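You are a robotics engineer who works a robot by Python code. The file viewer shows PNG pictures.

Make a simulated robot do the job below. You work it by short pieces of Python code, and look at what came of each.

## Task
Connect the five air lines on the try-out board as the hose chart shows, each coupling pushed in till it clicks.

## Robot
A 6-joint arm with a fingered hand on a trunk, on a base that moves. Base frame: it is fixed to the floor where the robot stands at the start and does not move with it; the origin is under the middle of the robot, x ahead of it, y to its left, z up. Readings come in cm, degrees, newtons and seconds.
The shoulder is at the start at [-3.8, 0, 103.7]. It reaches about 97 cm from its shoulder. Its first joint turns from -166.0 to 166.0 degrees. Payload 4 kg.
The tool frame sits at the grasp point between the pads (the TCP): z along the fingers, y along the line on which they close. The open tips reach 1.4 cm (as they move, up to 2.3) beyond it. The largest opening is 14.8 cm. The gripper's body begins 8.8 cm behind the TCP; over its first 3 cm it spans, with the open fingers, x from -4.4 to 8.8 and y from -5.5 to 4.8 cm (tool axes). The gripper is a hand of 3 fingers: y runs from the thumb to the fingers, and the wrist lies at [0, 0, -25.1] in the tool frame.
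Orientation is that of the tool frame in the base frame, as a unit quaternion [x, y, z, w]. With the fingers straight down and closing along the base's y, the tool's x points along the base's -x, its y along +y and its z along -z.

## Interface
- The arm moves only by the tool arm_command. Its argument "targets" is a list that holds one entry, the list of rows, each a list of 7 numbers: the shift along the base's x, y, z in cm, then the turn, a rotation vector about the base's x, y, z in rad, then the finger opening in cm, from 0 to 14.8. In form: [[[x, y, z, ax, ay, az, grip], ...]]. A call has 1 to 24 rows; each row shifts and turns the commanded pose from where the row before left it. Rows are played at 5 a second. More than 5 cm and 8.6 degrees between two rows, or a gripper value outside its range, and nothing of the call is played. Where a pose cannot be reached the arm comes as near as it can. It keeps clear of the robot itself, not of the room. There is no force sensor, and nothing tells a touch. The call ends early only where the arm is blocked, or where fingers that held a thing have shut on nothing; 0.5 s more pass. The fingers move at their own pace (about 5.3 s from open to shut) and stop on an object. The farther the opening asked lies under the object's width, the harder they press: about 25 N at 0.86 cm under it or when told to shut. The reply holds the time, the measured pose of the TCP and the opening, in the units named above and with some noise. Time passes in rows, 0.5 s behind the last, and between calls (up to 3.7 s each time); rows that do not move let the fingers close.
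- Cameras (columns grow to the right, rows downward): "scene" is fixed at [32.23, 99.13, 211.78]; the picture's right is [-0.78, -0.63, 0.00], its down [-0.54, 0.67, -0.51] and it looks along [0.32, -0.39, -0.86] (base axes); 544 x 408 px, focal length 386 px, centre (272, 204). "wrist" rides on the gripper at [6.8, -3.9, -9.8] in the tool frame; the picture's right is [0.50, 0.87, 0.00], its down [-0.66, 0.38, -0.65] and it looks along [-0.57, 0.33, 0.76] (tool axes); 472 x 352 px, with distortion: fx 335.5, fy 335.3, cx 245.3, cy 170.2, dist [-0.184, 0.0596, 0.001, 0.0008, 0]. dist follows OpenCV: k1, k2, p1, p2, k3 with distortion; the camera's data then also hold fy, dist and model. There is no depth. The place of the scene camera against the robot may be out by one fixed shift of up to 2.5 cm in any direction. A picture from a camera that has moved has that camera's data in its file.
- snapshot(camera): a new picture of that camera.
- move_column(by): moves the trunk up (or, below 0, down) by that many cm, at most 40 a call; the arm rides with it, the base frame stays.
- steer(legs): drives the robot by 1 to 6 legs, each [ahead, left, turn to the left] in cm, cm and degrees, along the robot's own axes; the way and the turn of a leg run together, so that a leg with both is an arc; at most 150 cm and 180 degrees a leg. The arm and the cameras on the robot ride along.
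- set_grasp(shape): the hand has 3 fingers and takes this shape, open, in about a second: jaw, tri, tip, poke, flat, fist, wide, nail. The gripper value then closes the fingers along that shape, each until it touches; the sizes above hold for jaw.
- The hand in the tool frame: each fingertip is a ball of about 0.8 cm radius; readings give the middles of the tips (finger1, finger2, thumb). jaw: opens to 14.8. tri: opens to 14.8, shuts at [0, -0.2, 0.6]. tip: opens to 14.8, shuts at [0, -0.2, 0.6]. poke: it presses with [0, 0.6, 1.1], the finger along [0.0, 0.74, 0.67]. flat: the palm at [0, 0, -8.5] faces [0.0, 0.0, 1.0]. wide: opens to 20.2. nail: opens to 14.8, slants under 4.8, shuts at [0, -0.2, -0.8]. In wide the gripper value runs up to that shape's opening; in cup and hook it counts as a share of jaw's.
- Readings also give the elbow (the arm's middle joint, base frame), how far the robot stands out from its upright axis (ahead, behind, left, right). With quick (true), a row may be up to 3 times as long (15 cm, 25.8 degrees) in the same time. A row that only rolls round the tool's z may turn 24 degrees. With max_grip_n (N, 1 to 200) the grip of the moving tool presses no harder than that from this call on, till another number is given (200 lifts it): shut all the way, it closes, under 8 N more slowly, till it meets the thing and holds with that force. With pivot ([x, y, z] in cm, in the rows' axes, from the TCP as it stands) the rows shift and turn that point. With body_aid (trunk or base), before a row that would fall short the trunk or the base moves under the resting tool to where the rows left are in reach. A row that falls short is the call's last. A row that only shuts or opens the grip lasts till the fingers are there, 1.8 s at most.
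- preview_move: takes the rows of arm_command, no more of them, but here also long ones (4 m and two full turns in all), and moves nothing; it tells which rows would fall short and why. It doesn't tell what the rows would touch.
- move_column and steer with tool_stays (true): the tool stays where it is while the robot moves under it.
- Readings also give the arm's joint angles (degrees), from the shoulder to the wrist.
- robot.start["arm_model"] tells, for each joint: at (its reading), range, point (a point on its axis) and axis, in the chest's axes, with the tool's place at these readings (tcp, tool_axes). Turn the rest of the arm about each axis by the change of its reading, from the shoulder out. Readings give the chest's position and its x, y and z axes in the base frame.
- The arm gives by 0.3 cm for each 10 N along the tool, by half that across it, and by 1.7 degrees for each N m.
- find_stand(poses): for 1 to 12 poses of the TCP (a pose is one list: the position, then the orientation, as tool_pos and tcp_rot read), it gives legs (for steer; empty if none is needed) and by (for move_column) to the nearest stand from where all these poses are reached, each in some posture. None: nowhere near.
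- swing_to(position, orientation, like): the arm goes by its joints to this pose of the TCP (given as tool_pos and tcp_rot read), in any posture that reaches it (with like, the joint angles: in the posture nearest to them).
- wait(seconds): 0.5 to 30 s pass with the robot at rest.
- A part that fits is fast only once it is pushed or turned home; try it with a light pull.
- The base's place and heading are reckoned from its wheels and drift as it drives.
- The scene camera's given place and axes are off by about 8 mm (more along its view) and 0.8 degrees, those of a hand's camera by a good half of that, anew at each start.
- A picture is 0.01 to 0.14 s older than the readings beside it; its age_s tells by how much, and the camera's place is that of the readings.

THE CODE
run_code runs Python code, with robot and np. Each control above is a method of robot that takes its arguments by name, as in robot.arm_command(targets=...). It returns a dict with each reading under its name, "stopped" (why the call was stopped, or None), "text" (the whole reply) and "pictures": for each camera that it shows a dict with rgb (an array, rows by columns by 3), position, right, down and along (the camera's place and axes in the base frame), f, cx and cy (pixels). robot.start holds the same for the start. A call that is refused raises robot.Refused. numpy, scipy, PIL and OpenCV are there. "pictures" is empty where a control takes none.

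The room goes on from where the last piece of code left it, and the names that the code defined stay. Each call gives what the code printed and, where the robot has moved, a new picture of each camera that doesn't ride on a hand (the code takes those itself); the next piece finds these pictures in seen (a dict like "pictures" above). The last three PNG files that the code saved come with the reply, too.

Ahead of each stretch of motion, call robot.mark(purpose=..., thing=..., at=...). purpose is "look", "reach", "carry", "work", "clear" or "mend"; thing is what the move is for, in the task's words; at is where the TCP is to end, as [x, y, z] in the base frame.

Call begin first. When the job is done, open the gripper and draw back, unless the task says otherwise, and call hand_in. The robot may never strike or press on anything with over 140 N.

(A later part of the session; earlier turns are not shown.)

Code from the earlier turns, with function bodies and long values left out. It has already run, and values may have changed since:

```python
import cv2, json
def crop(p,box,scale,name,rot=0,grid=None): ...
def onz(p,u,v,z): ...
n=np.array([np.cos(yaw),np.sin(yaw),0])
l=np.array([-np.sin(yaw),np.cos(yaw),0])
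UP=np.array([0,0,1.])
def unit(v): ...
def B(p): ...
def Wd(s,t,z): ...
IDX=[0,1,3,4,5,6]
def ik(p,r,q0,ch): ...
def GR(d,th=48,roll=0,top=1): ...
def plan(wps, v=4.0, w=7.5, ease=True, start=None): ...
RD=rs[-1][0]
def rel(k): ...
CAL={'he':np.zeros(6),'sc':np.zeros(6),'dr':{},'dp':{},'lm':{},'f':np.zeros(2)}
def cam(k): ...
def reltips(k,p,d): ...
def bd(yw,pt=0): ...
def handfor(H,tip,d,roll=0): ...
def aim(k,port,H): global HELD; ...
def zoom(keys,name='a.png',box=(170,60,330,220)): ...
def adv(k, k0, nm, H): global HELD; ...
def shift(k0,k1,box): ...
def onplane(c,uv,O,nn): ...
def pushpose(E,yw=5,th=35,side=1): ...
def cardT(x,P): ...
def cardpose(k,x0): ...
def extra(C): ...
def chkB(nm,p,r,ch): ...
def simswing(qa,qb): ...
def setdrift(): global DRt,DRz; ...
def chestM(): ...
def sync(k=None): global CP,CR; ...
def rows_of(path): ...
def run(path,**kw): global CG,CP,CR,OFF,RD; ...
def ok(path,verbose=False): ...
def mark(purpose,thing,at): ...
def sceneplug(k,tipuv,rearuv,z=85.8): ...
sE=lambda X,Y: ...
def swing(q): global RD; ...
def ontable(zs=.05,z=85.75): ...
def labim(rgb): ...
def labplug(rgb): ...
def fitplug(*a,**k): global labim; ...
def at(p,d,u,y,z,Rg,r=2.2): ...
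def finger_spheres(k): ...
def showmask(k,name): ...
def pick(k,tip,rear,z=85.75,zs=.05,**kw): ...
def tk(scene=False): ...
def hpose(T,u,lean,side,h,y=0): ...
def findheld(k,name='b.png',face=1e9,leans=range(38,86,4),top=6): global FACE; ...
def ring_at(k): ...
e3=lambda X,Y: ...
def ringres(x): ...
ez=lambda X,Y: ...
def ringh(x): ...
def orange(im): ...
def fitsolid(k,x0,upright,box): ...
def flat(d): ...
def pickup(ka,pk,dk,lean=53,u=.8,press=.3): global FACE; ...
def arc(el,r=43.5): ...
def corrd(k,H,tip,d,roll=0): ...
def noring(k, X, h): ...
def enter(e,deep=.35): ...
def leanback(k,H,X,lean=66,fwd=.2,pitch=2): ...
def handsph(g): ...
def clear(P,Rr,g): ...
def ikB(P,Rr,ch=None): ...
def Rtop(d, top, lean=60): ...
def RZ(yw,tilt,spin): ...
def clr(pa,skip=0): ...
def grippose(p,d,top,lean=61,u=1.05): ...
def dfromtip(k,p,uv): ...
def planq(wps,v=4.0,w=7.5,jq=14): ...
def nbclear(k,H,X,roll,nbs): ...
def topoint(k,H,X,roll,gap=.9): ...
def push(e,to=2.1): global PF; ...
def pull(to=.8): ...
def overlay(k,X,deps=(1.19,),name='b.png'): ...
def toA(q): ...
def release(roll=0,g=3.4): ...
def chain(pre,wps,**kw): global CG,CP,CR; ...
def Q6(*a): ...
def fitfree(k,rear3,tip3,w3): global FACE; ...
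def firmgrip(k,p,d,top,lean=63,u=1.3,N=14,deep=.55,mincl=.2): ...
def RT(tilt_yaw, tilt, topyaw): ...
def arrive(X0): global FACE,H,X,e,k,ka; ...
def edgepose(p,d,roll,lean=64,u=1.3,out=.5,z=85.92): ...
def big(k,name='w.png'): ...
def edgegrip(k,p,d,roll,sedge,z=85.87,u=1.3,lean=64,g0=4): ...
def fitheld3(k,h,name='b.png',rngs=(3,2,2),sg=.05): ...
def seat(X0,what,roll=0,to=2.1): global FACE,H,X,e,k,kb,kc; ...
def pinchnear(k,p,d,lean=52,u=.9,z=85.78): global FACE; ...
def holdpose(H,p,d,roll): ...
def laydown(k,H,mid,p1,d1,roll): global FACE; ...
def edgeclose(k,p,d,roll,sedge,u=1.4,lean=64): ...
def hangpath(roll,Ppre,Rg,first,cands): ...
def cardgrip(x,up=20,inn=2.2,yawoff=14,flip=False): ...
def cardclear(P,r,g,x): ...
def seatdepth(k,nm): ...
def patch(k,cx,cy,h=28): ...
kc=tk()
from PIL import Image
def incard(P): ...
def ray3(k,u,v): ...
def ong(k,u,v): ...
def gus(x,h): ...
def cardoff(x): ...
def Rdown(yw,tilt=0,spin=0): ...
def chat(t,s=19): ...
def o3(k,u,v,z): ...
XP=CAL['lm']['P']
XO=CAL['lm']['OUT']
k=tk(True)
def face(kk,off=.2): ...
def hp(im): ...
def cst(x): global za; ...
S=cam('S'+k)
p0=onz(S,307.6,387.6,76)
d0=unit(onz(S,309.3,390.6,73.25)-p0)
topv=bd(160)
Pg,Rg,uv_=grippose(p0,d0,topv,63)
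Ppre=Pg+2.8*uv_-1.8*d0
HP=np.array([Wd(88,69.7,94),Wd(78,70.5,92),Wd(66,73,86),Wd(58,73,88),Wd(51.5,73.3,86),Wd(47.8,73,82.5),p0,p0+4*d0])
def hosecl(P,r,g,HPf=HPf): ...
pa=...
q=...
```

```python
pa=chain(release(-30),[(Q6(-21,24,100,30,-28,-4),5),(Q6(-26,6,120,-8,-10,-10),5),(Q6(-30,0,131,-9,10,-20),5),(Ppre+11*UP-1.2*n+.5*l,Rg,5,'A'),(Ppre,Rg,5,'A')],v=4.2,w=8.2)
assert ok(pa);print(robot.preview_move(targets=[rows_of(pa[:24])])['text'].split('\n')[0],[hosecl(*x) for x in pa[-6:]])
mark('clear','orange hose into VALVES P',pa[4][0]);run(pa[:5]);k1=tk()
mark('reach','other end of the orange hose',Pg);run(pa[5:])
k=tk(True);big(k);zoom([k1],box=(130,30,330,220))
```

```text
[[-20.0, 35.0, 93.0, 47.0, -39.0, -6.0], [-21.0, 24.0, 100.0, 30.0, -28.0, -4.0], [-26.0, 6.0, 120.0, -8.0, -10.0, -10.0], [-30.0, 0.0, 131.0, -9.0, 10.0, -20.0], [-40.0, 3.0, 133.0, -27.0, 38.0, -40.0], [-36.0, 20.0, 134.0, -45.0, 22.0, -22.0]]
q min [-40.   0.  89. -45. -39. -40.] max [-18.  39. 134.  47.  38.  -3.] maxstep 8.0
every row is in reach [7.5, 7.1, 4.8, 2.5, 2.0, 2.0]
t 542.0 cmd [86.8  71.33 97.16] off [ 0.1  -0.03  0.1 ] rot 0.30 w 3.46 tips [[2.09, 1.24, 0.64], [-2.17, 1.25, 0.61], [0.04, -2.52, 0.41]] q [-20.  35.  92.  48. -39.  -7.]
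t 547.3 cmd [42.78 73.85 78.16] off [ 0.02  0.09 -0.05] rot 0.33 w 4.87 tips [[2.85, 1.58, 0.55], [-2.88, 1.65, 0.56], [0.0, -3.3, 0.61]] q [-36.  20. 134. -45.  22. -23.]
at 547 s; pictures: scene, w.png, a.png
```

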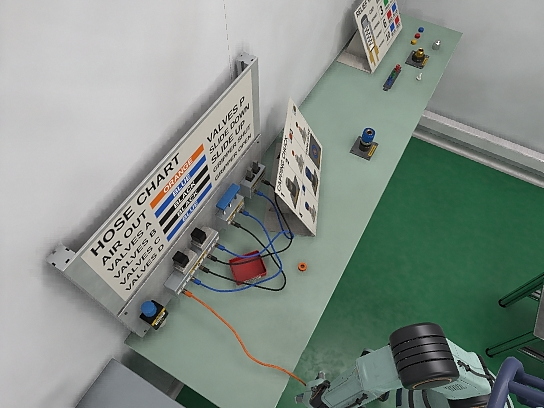

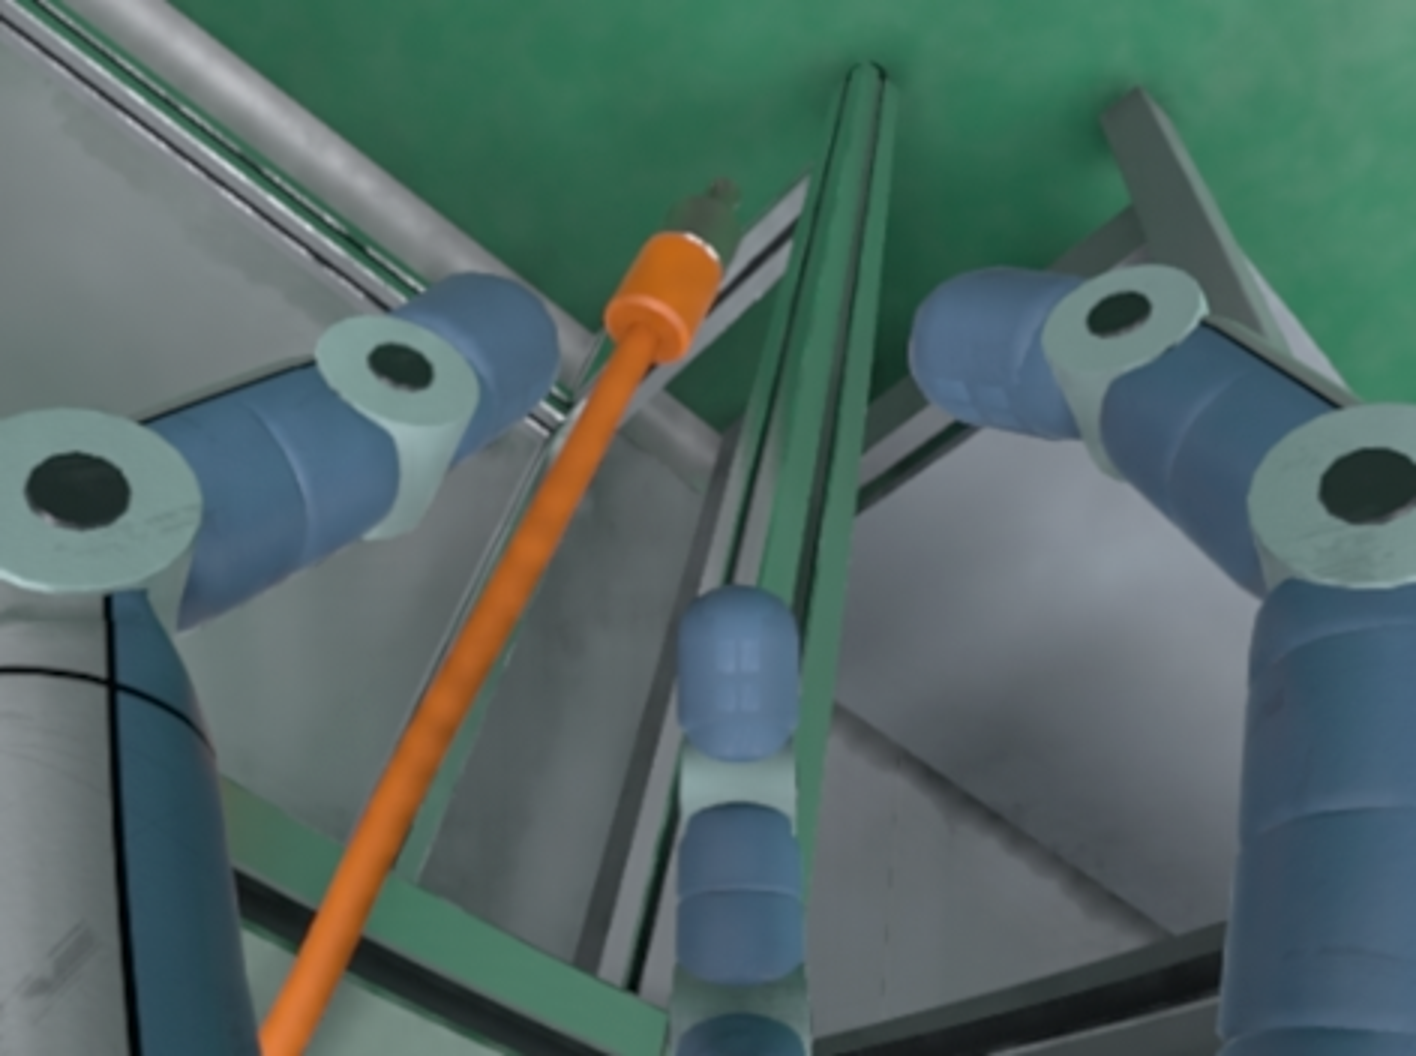

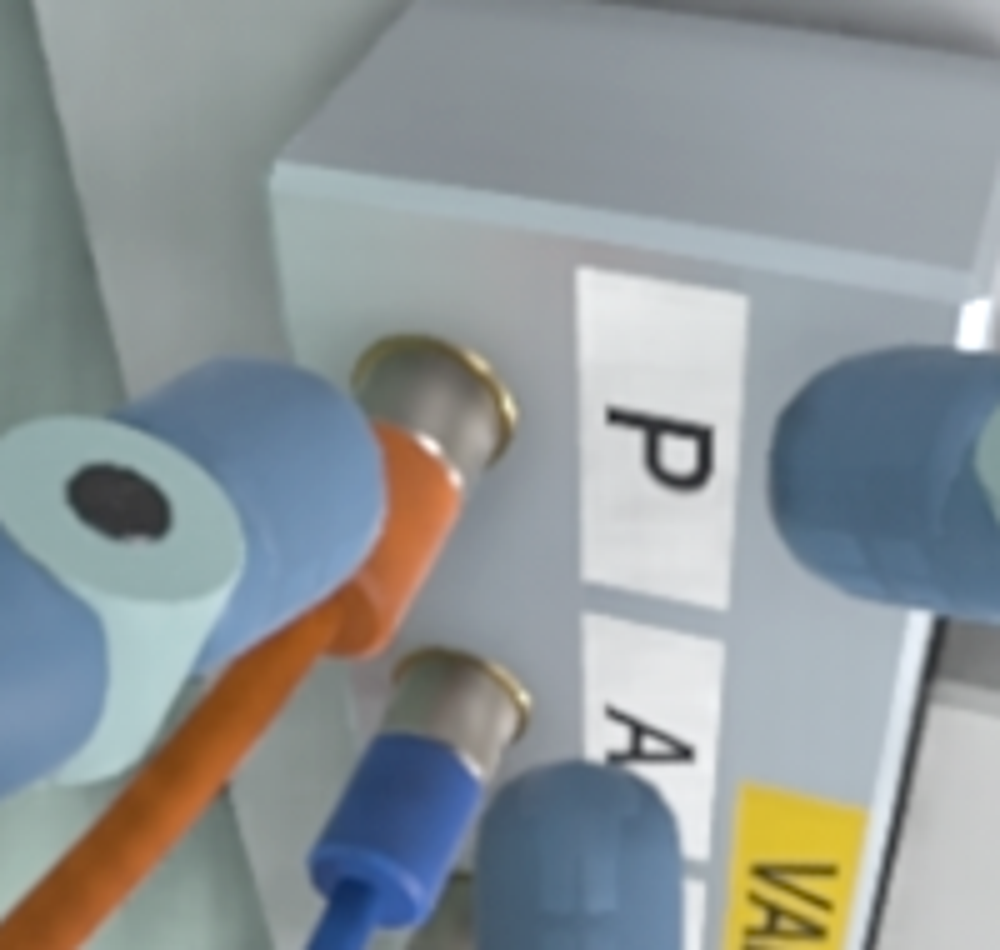

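```python
k=tk();p,d=fitfree(k,(647,329),(722,188),88);reltips(k,p,d)
```

```text
fit rear [44.8  72.56 73.6 ] yaw/pitch [-171.64  -77.17] sd [0.06 0.03 0.09 0.93 0.55] n [85] med 0.51 []
[-0.22  0.   -0.98]
tips rel. plug (along,left,up) [[-2.29, -2.23, 5.65], [-3.99, -3.43, 0.31], [-3.95, 1.96, 2.24]]
at 547 s; pictures: c.png
```

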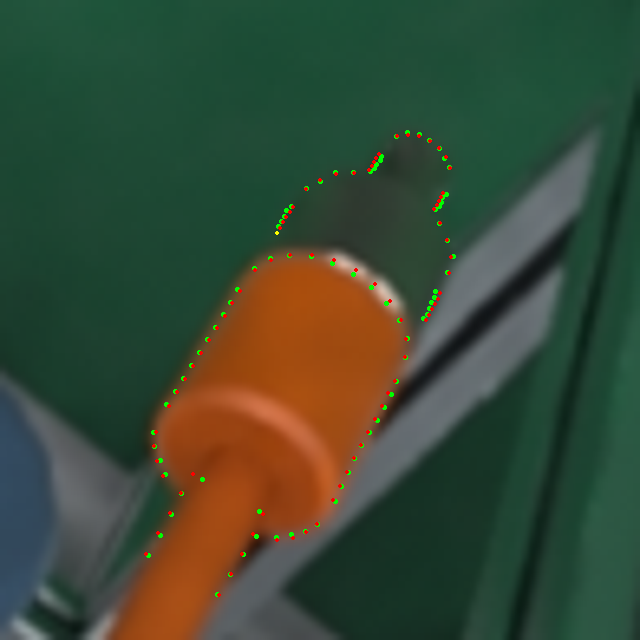

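```python
Pg,Rg,uv_=grippose(p,d,topv,63,1.3)
pa=plan([(Pg+2.0*uv_-.3*d,Rg,4.4)],v=1.8,w=4);assert ok(pa);clr(pa);run(pa)
kb=k;k=tk();FACE=1e9;p,d=fitplug([kb,k],p,d,rngs=(6,4,3,2,2),hose=True);p,d=fitplug([k],p,d,rngs=(3,2,2),hose=True);reltips(k,p,d);big(k)
```

```text
q min [-38.  20. 134. -85.  20. -23.] max [-36.  28. 137. -45.  22.  20.] maxstep 13.0
clearance (3.6, 'bench', 0)
t 548.8 cmd [42.57 73.37 73.58] off [0.08 0.03 0.03] rot 0.14 w 4.51 tips [[2.57, 1.48, 0.52], [-2.62, 1.44, 0.62], [0.09, -3.04, 0.65]] q [-38.  28. 137. -85.  21.  20.]
fit rear [44.95 72.65 73.37] yaw/pitch [-169.26  -76.07] sd [0.03 0.01 0.03 0.56 0.36] n [86, 85] med 0.55 []
fit rear [45.06 72.7  73.27] yaw/pitch [-168.46  -75.59] sd [0.05 0.02 0.04 0.67 0.51] n [84] med 0.5 []
tips rel. plug (along,left,up) [[2.15, -1.78, 4.56], [0.04, -2.55, -0.12], [0.24, 2.25, 1.97]]
at 549 s; pictures: scene, c.png, w.png
```

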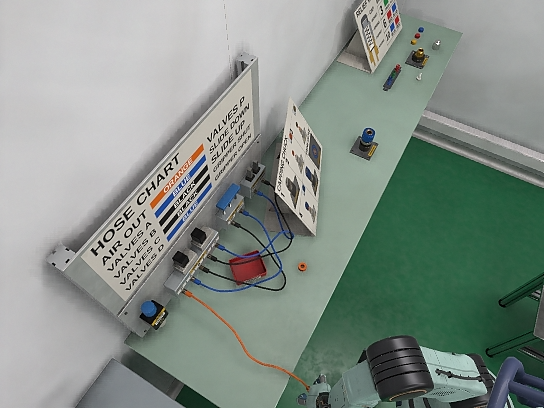

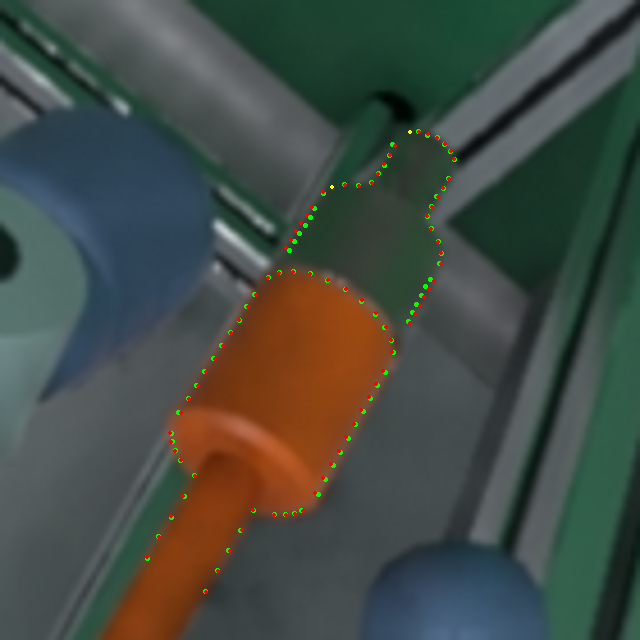

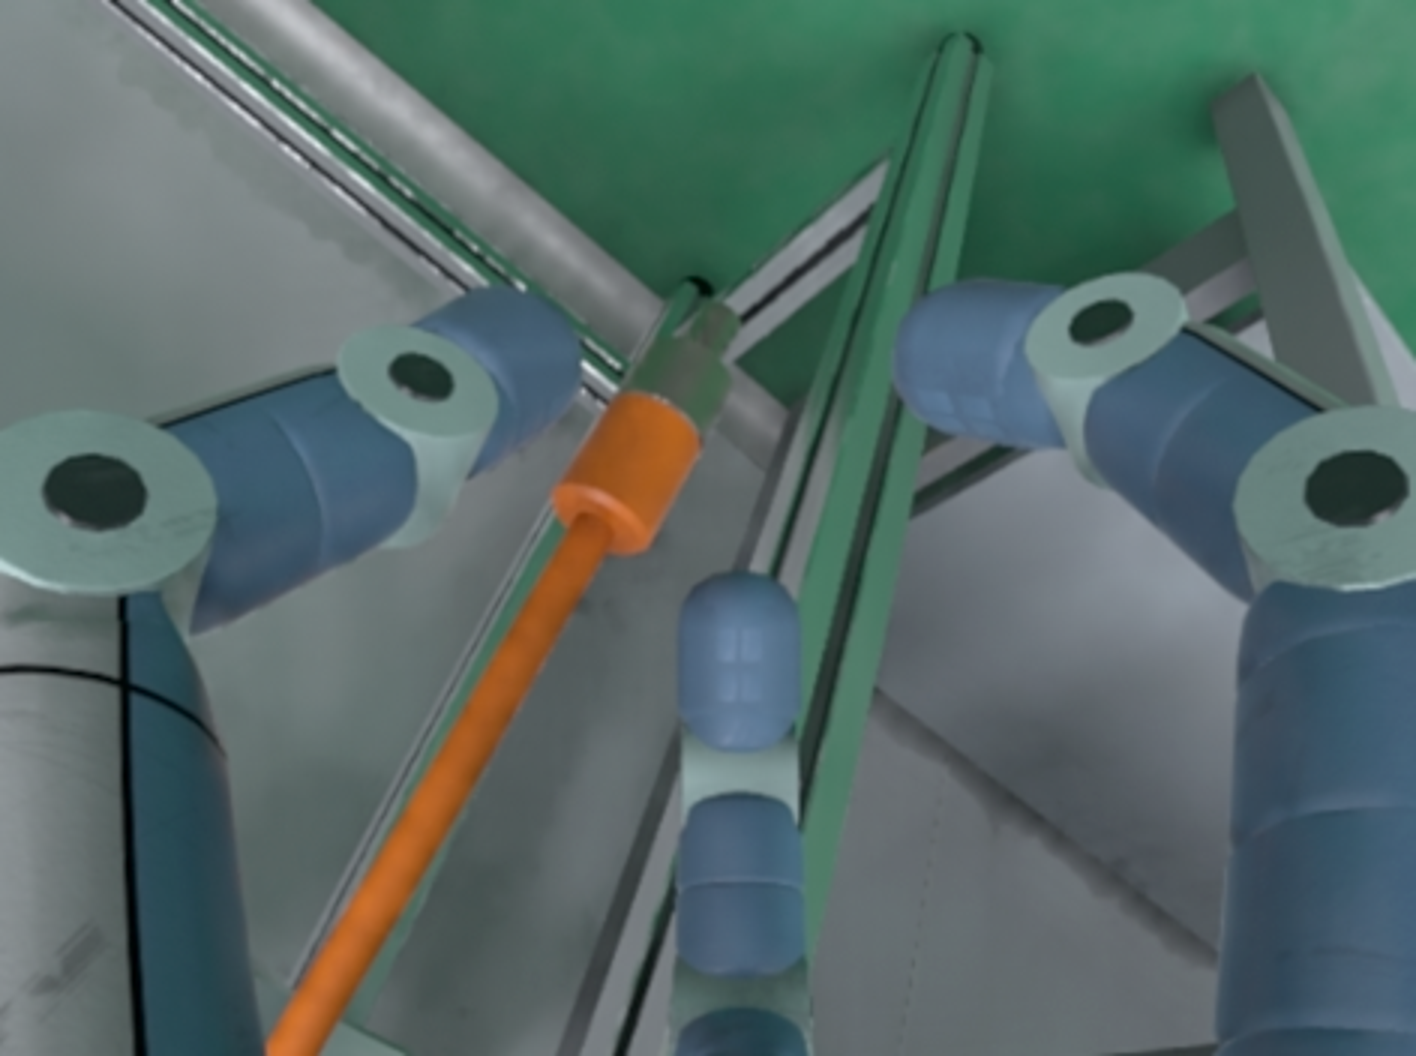

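```python
firmgrip(k,p,d,topv)
k=tk();FACE=1e9;H=findheld(k);H=fitheld3(k,H);big(k)
```

```text
q min [-38.  28. 132. -85.  21.  10.] max [-35.  31. 137. -78.  21.  20.] maxstep 8.0
clearance (2.8, 'bench', 1)
t 551.1 cmd [45.04 72.57 72.42] off [0.07 0.07 0.09] rot 0.08 w 1.45 tips [[1.24, 0.68, 0.49], [-1.05, 0.58, 0.58], [-0.02, -1.33, 0.52]] q [-35.  30. 132. -77.  21.   9.]
search [ 1.18 72.94 -1.32  0.58 -0.06] 1.1056741313127807
fit rear [45.33 72.59 73.29] yaw/pitch [-132.68  -85.07] sd [0.04 0.03 0.04 1.85 0.47] n [49] med 0.25 []
tips rel. plug (along,left,up) [[1.66, -1.17, 0.79], [1.2, -0.05, -1.16], [1.07, 1.13, 0.65]]
in hand [-0.34 -0.22 -0.7 ] [0.23 0.16 0.96] tip [0.63 0.46 3.32] lean 73.6 side -1.5
fit rear [45.27 72.57 73.34] yaw/pitch [-131.74  -85.53] sd [0.03 0.02 0.03 2.08 0.44] n [49] med 0.45 []
tips rel. plug (along,left,up) [[1.69, -1.17, 0.72], [1.25, -0.02, -1.22], [1.1, 1.13, 0.62]]
in hand [-0.29 -0.24 -0.75] [0.22 0.17 0.96] tip [0.65 0.45 3.27]
at 551 s; pictures: scene, b.png, w.png
```

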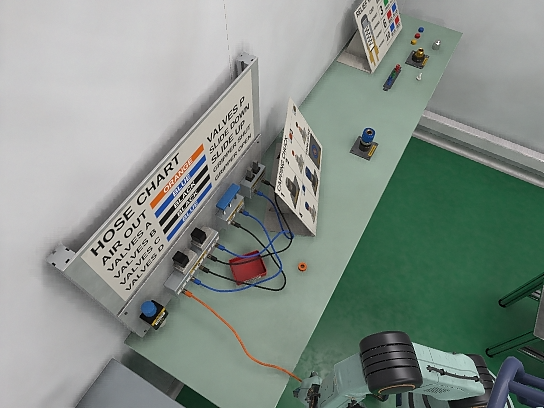

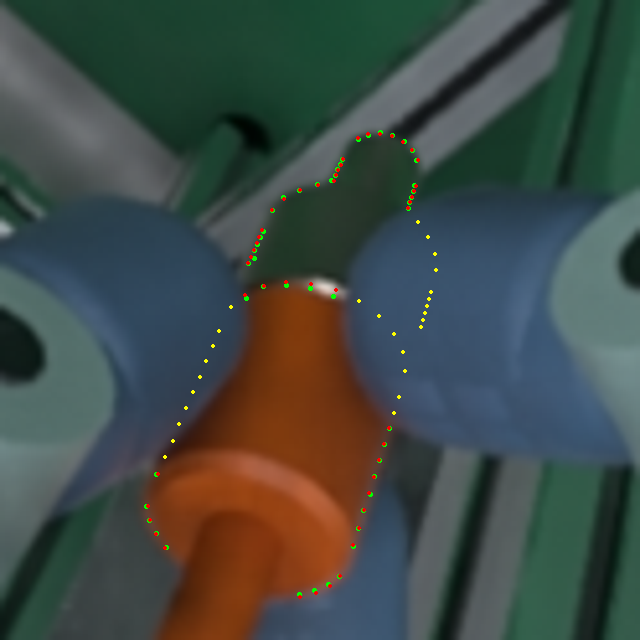

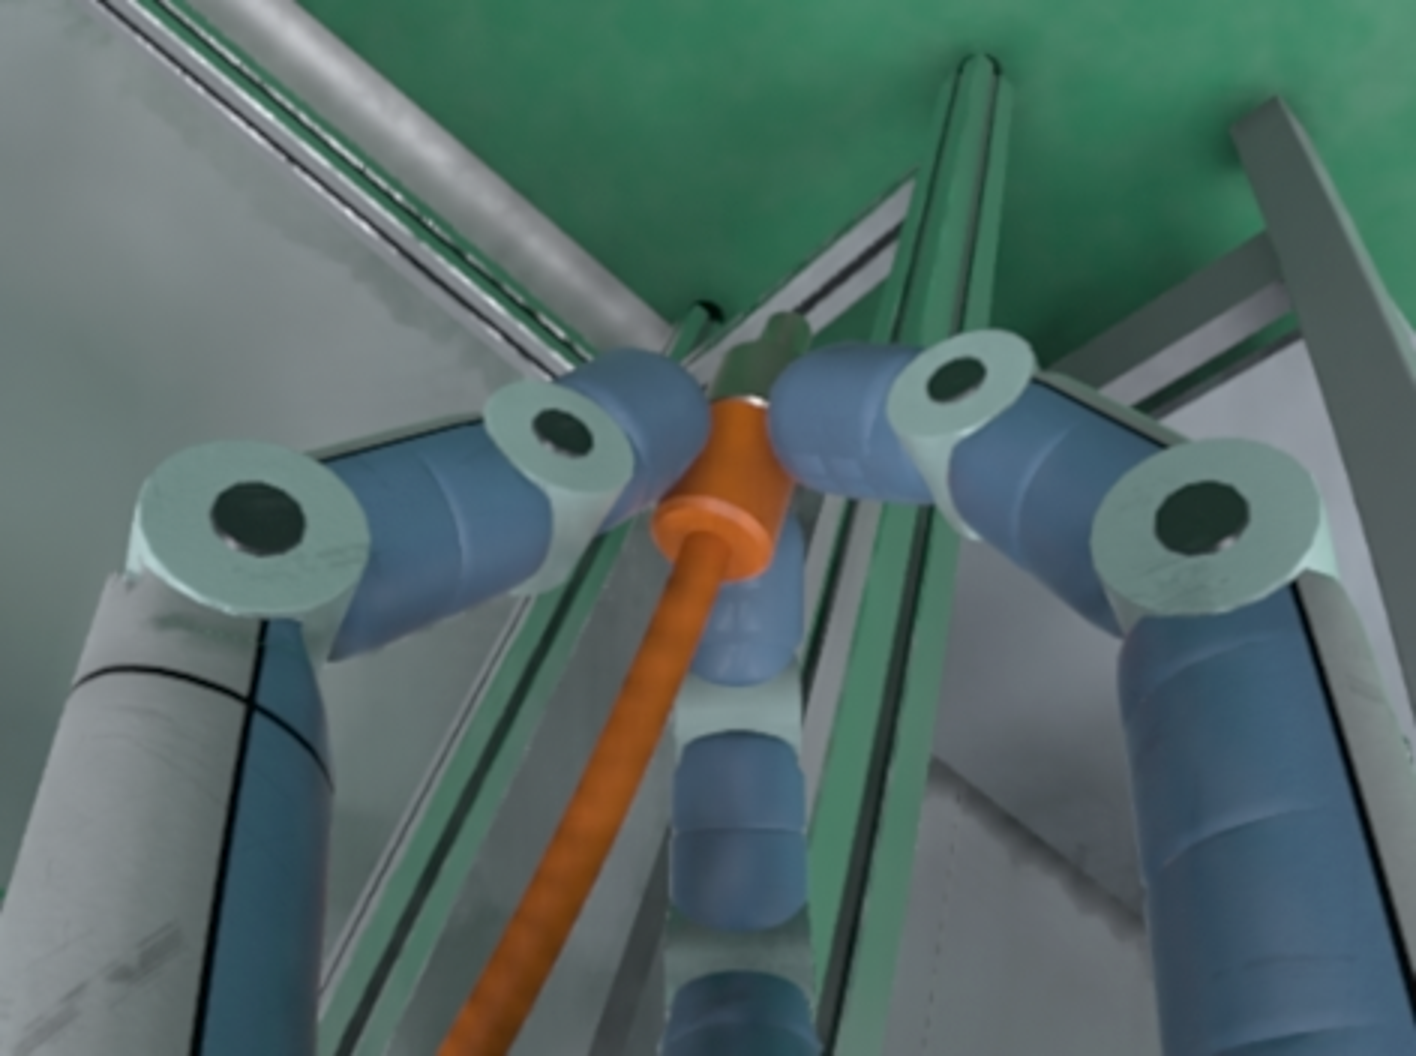

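```python
LE=73.5
Pe,Re=handfor(H,XO-3.2*n+1.0*UP,n,0)
for P,r in [(Wd(44.3,73.8,83),GR(bd(152,-80),LE)),(Wd(45.5,79,93),GR(bd(125,-68),LE)),(Wd(53,85,99),GR(bd(85,-50),LE)),(Wd(60,87,100),GR(bd(58,-38),LE)),(Wd(67,87,101),GR(bd(38,-25),LE)),(Wd(78,83,99),GR(bd(12,-8),LE)),(Pe,Re)]:
    q=ikB(P,r);print(B(P).round(0),toA(q)[IDX].round(0),q[IDX].round(0))
```

```text
[44. 74. 83.] [-33.  12. 133. -27.  25. -36.] [-33.  12. 133. 153. -25. 144.]
[46. 79. 93.] [-33.   6. 118.  -0.  47. -33.] [-33.   6. 118. 180. -47. 147.]
[53. 85. 99.] [-27.   7. 108.  22.  45. -13.] [ -27.    7.  108. -158.  -45.  167.]
[ 60.  87. 100.] [-26.   8. 109.  33.  27.  -0.] [ -26.    8.  109. -147.  -27.  180.]
[ 67.  87. 101.] [-27.  11. 111.  75.   6. -27.] [ -27.   11.  111. -105.   -6.  153.]
[78. 83. 99.] [ -27.   24.  105. -147.   29. -148.] [-27.  24. 105.  33. -29.  32.]
[85. 80. 95.] [ -25.   37.   94. -144.   41. -147.] [-25.  37.  94.  36. -41.  33.]
at 551 s; pictures: none, as the robot has not moved
```

```python
pa=planq([(Wd(44.2,73.6,82.5),GR(bd(153,-79),LE),None,'A'),(Wd(45.3,78.5,93),GR(bd(125,-68),LE),None,'A'),(Wd(53,84,99),GR(bd(85,-50),LE),None,'A'),(Q6(-25,8,110,32,24,2),None),(Q6(-26,16,109,33,-15,24),None),(Q6(-26,27,103,34,-33,32),None),(Pe,Re,None)],v=3,w=7)
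print(len(pa),ok(pa));clr(pa)
q=np.array(RD['joint angles'])
for x in pa: q,_=ik(x[0],x[1],q,chestM());print(B(x[0]).round(0),np.linalg.norm(x[0]-(XP-3*n)).round(0),q[IDX].round(0),clear(*x))
```

```text
[[-35.0, 31.0, 132.0, -78.0, 21.0, 10.0], [-32.0, 13.0, 133.0, -25.0, 25.0, -39.0], [-32.0, 5.0, 119.0, -0.0, 47.0, -34.0], [-26.0, 6.0, 109.0, 22.0, 45.0, -15.0], [-25.0, 8.0, 110.0, 32.0, 24.0, 2.0], [-26.0, 16.0, 109.0, 33.0, -15.0, 24.0], [-26.0, 27.0, 103.0, 34.0, -33.0, 32.0], [-25.0, 37.0, 94.0, 36.0, -41.0, 33.0]]
q min [-35.   5.  94. -77. -41. -39.] max [-25.  37. 133.  36.  47.  33.] maxstep 14.0
32 True
clearance (1.7, 'bench', 2)
[45. 72. 74.] 48.0 [-34.  29. 132. -73.  21.   3.] (2.5, 'bench')
[45. 72. 75.] 47.0 [-34.  25. 133. -63.  21.  -8.] (1.8, 'bench')
[45. 73. 78.] 46.0 [-33.  21. 133. -50.  22. -21.] (1.7, 'bench')
[45. 73. 80.] 46.0 [-32.  16. 133. -36.  23. -34.] (1.9, 'bench')
[44. 74. 82.] 46.0 [-32.  13. 133. -25.  25. -39.] (2.3, 'bench')
[44. 74. 84.] 46.0 [-32.  11. 132. -19.  28. -39.] (2.9, 'bench')
[44. 75. 86.] 45.0 [-32.   9. 129. -13.  34. -38.] (4.0, 'bench')
[44. 76. 89.] 45.0 [-32.   7. 125.  -8.  40. -37.] (5.5, 'bench')
[45. 77. 92.] 44.0 [-32.   6. 121.  -3.  45. -35.] (7.0, 'bench')
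[46. 79. 93.] 44.0 [-32.   5. 118.   1.  47. -33.] (7.9, 'bench')
[47. 81. 95.] 43.0 [-32.   5. 116.   6.  47. -31.] (8.6, 'bench')
[48. 82. 96.] 42.0 [-31.   6. 114.   9.  47. -28.] (9.4, 'bench')
[50. 83. 97.] 41.0 [-29.   6. 112.  13.  47. -25.] (10.3, 'bench')
[51. 83. 98.] 40.0 [-28.   6. 111.  16.  46. -22.] (11.1, 'bench')
[52. 83. 99.] 39.0 [-27.   6. 109.  19.  46. -19.] (11.8, 'bench')
[53. 84. 99.] 38.0 [-26.   6. 109.  22.  46. -15.] (12.3, 'bench')
[54. 85. 99.] 38.0 [-26.   7. 109.  25.  44. -11.] (12.4, 'bench')
[55. 85. 99.] 37.0 [-25.   7. 109.  28.  40.  -8.] (12.5, 'bench')
[57. 85. 99.] 35.0 [-25.   7. 110.  30.  35.  -5.] (12.6, 'bench')
[ 59.  85. 100.] 34.0 [-25.   8. 110.  31.  30.  -2.] (12.8, 'bench')
[ 61.  85. 100.] 32.0 [-25.   8. 110.  32.  24.   2.] (13.0, 'bench')
[ 64.  85. 100.] 30.0 [-25.   9. 110.  32.  18.   6.] (13.3, 'bench')
[ 66.  85. 100.] 28.0 [-25.  10. 110.  32.  12.  10.] (13.6, 'bench')
[ 68.  84. 101.] 26.0 [-26.  11. 110.  33.   5.  14.] (13.8, 'bench')
[ 70.  84. 101.] 24.0 [-26.  12. 110.  33.  -2.  17.] (14.1, 'bench')
[ 73.  83. 101.] 22.0 [-26.  14. 109.  33.  -9.  21.] (14.2, 'bench')
[ 75.  82. 101.] 20.0 [-26.  17. 109.  33. -17.  25.] (14.1, 'bench')
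[ 77.  82. 100.] 18.0 [-26.  20. 107.  33. -24.  28.] (12.4, 'blocks')
[80. 81. 99.] 15.0 [-26.  25. 104.  34. -31.  32.] (9.7, 'blocks')
[82. 81. 97.] 13.0 [-26.  31. 100.  35. -37.  33.] (7.3, 'blocks')
[84. 80. 96.] 12.0 [-26.  35.  96.  36. -40.  33.] (5.4, 'blocks')
[85. 80. 95.] 11.0 [-25.  37.  94.  36. -41.  33.] (4.4, 'blocks')
at 551 s; pictures: scene
```

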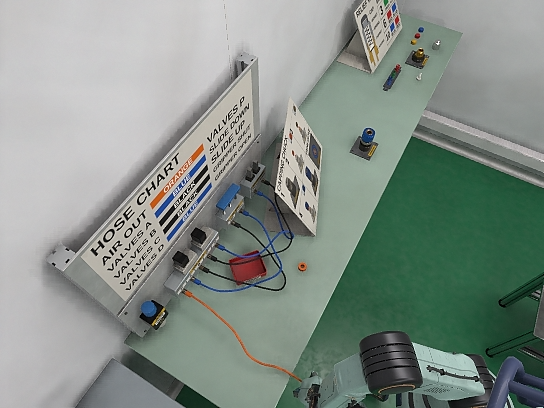

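```python
pa=planq([(Wd(43.7,73.6,82.5),GR(bd(153,-79),LE),None,'A'),(Wd(45.3,78.5,93),GR(bd(125,-68),LE),None,'A'),(Wd(53,84,99),GR(bd(85,-50),LE),None,'A'),(Q6(-25,8,110,32,24,2),None),(Q6(-26,16,109,33,-15,24),None),(Q6(-26,27,103,34,-33,32),None),(Pe,Re,None)],v=3,w=7)
assert ok(pa) and clr(pa)>1.5
mark('carry','orange hose to AIR OUT',Pe);run(pa[:21])
k=tk(True);big(k)
```

```text
[[-35.0, 31.0, 132.0, -78.0, 21.0, 10.0], [-32.0, 13.0, 133.0, -26.0, 24.0, -38.0], [-32.0, 5.0, 119.0, -0.0, 47.0, -34.0], [-26.0, 6.0, 109.0, 22.0, 45.0, -15.0], [-25.0, 8.0, 110.0, 32.0, 24.0, 2.0], [-26.0, 16.0, 109.0, 33.0, -15.0, 24.0], [-26.0, 27.0, 103.0, 34.0, -33.0, 32.0], [-25.0, 37.0, 94.0, 36.0, -41.0, 33.0]]
q min [-35.   5.  94. -77. -41. -38.] max [-25.  37. 133.  36.  47.  33.] maxstep 14.0
clearance (2.1, 'bench', 1)
t 555.8 cmd [61.41 85.3  99.78] off [ 0.05 -0.17  0.04] rot 0.22 w 1.45 tips [[1.24, 0.68, 0.49], [-1.05, 0.58, 0.58], [-0.02, -1.33, 0.52]] q [-25.   8. 110.  33.  24.   1.]
at 556 s; pictures: scene, w.png
```

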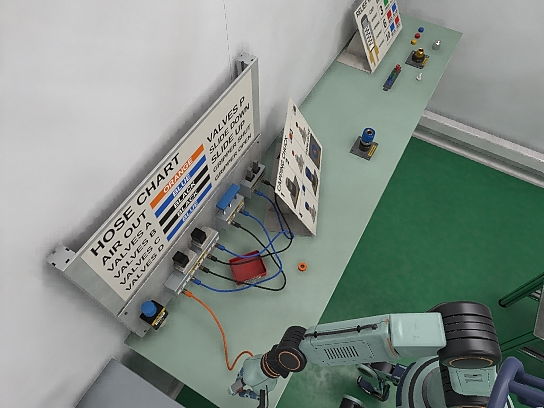

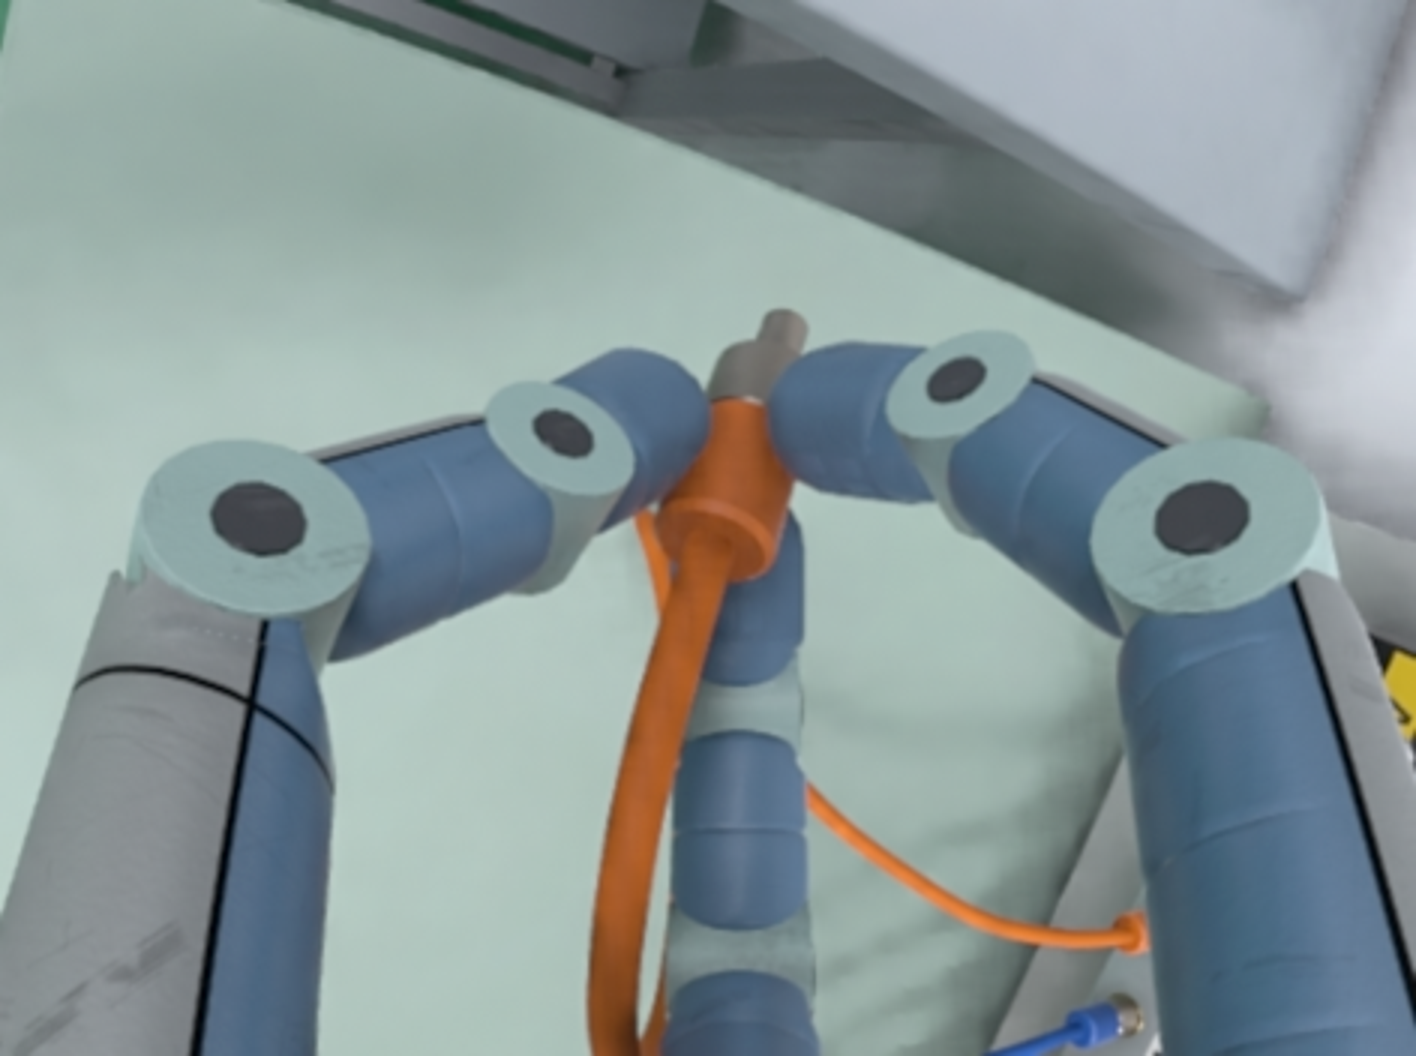

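```python
print(robot.preview_move(targets=[rows_of(pa[21:])])['text'].split('\n')[0])
run(pa[21:])
k=tk(True);big(k);crop(cam('S'+k),(100,190,400,408),4,'b.png',grid=20)
```

```text
every row is in reach
t 558.7 cmd [85.   80.16 95.29] off [ 0.18 -0.13  0.08] rot 0.24 w 1.44 tips [[1.24, 0.68, 0.49], [-1.05, 0.58, 0.58], [-0.02, -1.33, 0.52]] q [-25.  37.  94.  37. -41.  33.]
at 559 s; pictures: scene, w.png, b.png
```

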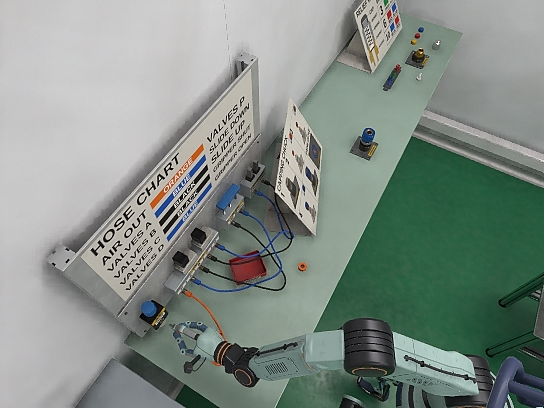

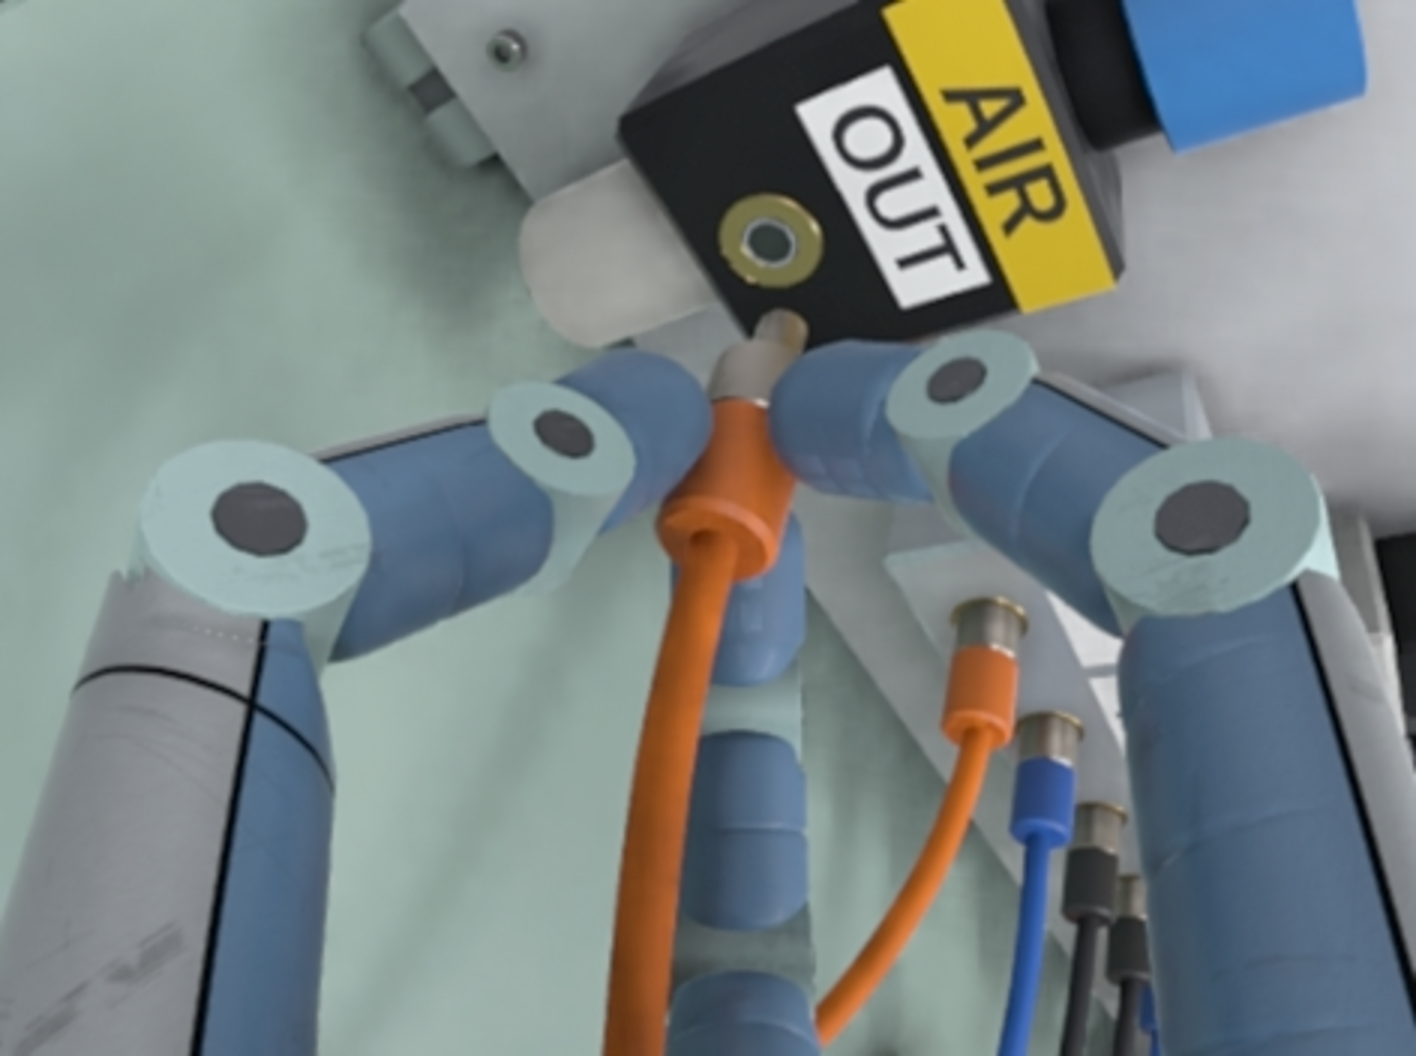

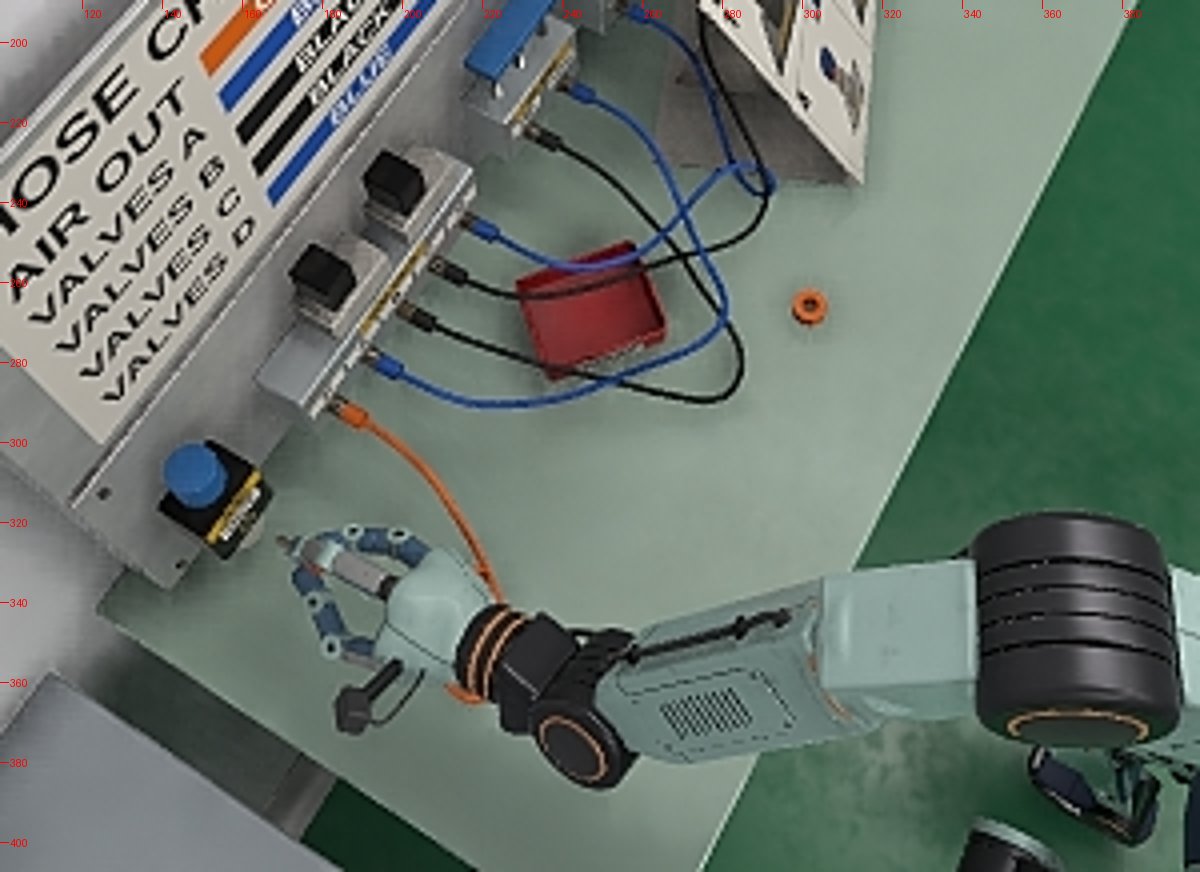

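```python
FACE=1e9;H=fitheld3(k,H);e,X=aim(k,XO,H);e,X=aim(k,XO-.15*n,H);ka=k
print({nm:B(CAL['lm'][nm]).round(2).tolist() for nm in['OUT','P','A','D','UP','DOWN','OPEN','SHUT']})
```

```text
fit rear [84.36 80.05 95.28] yaw/pitch [10.3  -1.77] sd [0.03 0.03 0.03 0.35 0.32] n [49] med 0.42 []
tips rel. plug (along,left,up) [[1.65, -0.01, 1.35], [1.25, -1.07, -0.64], [1.15, 1.1, -0.69]]
in hand [-0.23 -0.2  -0.78] [0.21 0.13 0.97] tip [0.63 0.35 3.29]
ring w178 [91.56 80.09 94.12] [0.49 0.92] 64 0.55 [256.3   80.31]
port - tip [ 3.02 -0.03 -1.03] dir [ 1.    0.02 -0.03]
ring w178 [91.41 80.15 94.2 ] [0.48 0.91] 64 0.57 [256.27  80.29]
port - tip [ 2.87  0.04 -0.95] dir [ 1.    0.02 -0.03]
{'OUT': [91.56, 80.2, 94.14], 'P': [91.33, 69.61, 94.15], 'A': [91.31, 65.12, 94.14], 'D': [91.23, 51.64, 94.15], 'UP': [91.15, 41.83, 94.15], 'DOWN': [91.1, 36.43, 94.14], 'OPEN': [91.02, 26.82, 94.14], 'SHUT': [90.97, 21.43, 94.14]}
at 559 s; pictures: b.png
```

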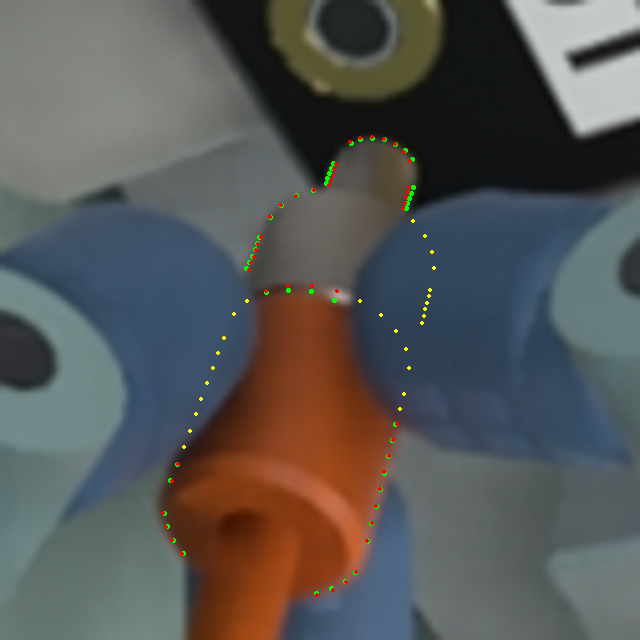

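```python
XO2=XO-.13*n-.03*l;e,X=aim(k,XO2,H)
seat(XO2,'orange hose into AIR OUT',0)
a=np.hstack([patch(kc,252,128,34),patch(k,252,128,34)]);Image.fromarray(cv2.resize(a,None,fx=10,fy=10,interpolation=cv2.INTER_CUBIC)).save('c.png')
```

```text
ring w178 [91.43 80.14 94.18] [0.49 0.91] 64 0.48 [256.25  80.32]
port - tip [ 2.89  0.03 -0.96] dir [ 1.    0.02 -0.03]
q min [-25.  37.  89.  36. -43.  33.] max [-25.  41.  94.  37. -41.  33.] maxstep 2.0
t 559.7 cmd [86.98 80.24 94.22] off [0.06 0.01 0.07] rot 0.33 w 1.44 tips [[1.24, 0.68, 0.49], [-1.05, 0.58, 0.58], [-0.02, -1.33, 0.52]] q [-25.  41.  89.  37. -42.  32.]
ring w179 [91.43 80.25 94.2 ] [0.48 0.91] 51 0.51 [265.58  96.08]
port - tip [ 1.05 -0.07  0.01] dir [ 1.    0.   -0.01]
fit rear [86.19 80.3  94.2 ] yaw/pitch [ 9.42 -0.31] sd [0.03 0.03 0.03 0.33 0.29] n [49] med 0.45 []
tips rel. plug (along,left,up) [[1.65, 0.0, 1.36], [1.25, -1.06, -0.63], [1.15, 1.1, -0.68]]
in hand [-0.25 -0.2  -0.77] [0.21 0.13 0.97] tip [0.62 0.35 3.29]
ring w179 [91.43 80.25 94.2 ] [0.48 0.91] 51 0.51 [265.58  96.08]
port - tip [ 1.06 -0.06  0.02] dir [ 1.    0.   -0.01]
t 561.8 cmd [90.13 80.18 94.24] off [-0.53  0.05  0.17] rot 0.40 w 1.56 tips [[0.95, 0.6, 0.4], [-1.19, 0.38, 0.41], [-0.02, -1.33, 0.52]] q [-24.  44.  82.  38. -38.  30.]
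t 562.7 cmd [88.83 80.18 94.24] off [ 0.6  -0.09  0.07] rot 0.16 w 1.46 tips [[1.1, 0.67, 0.58], [-1.1, 0.59, 0.35], [-0.02, -1.33, 0.52]] q [-24.  43.  84.  38. -40.  30.]
advance pushed 1.51, pulled 1.34
at 563 s; pictures: scene, b.png, a.png, c.png
```

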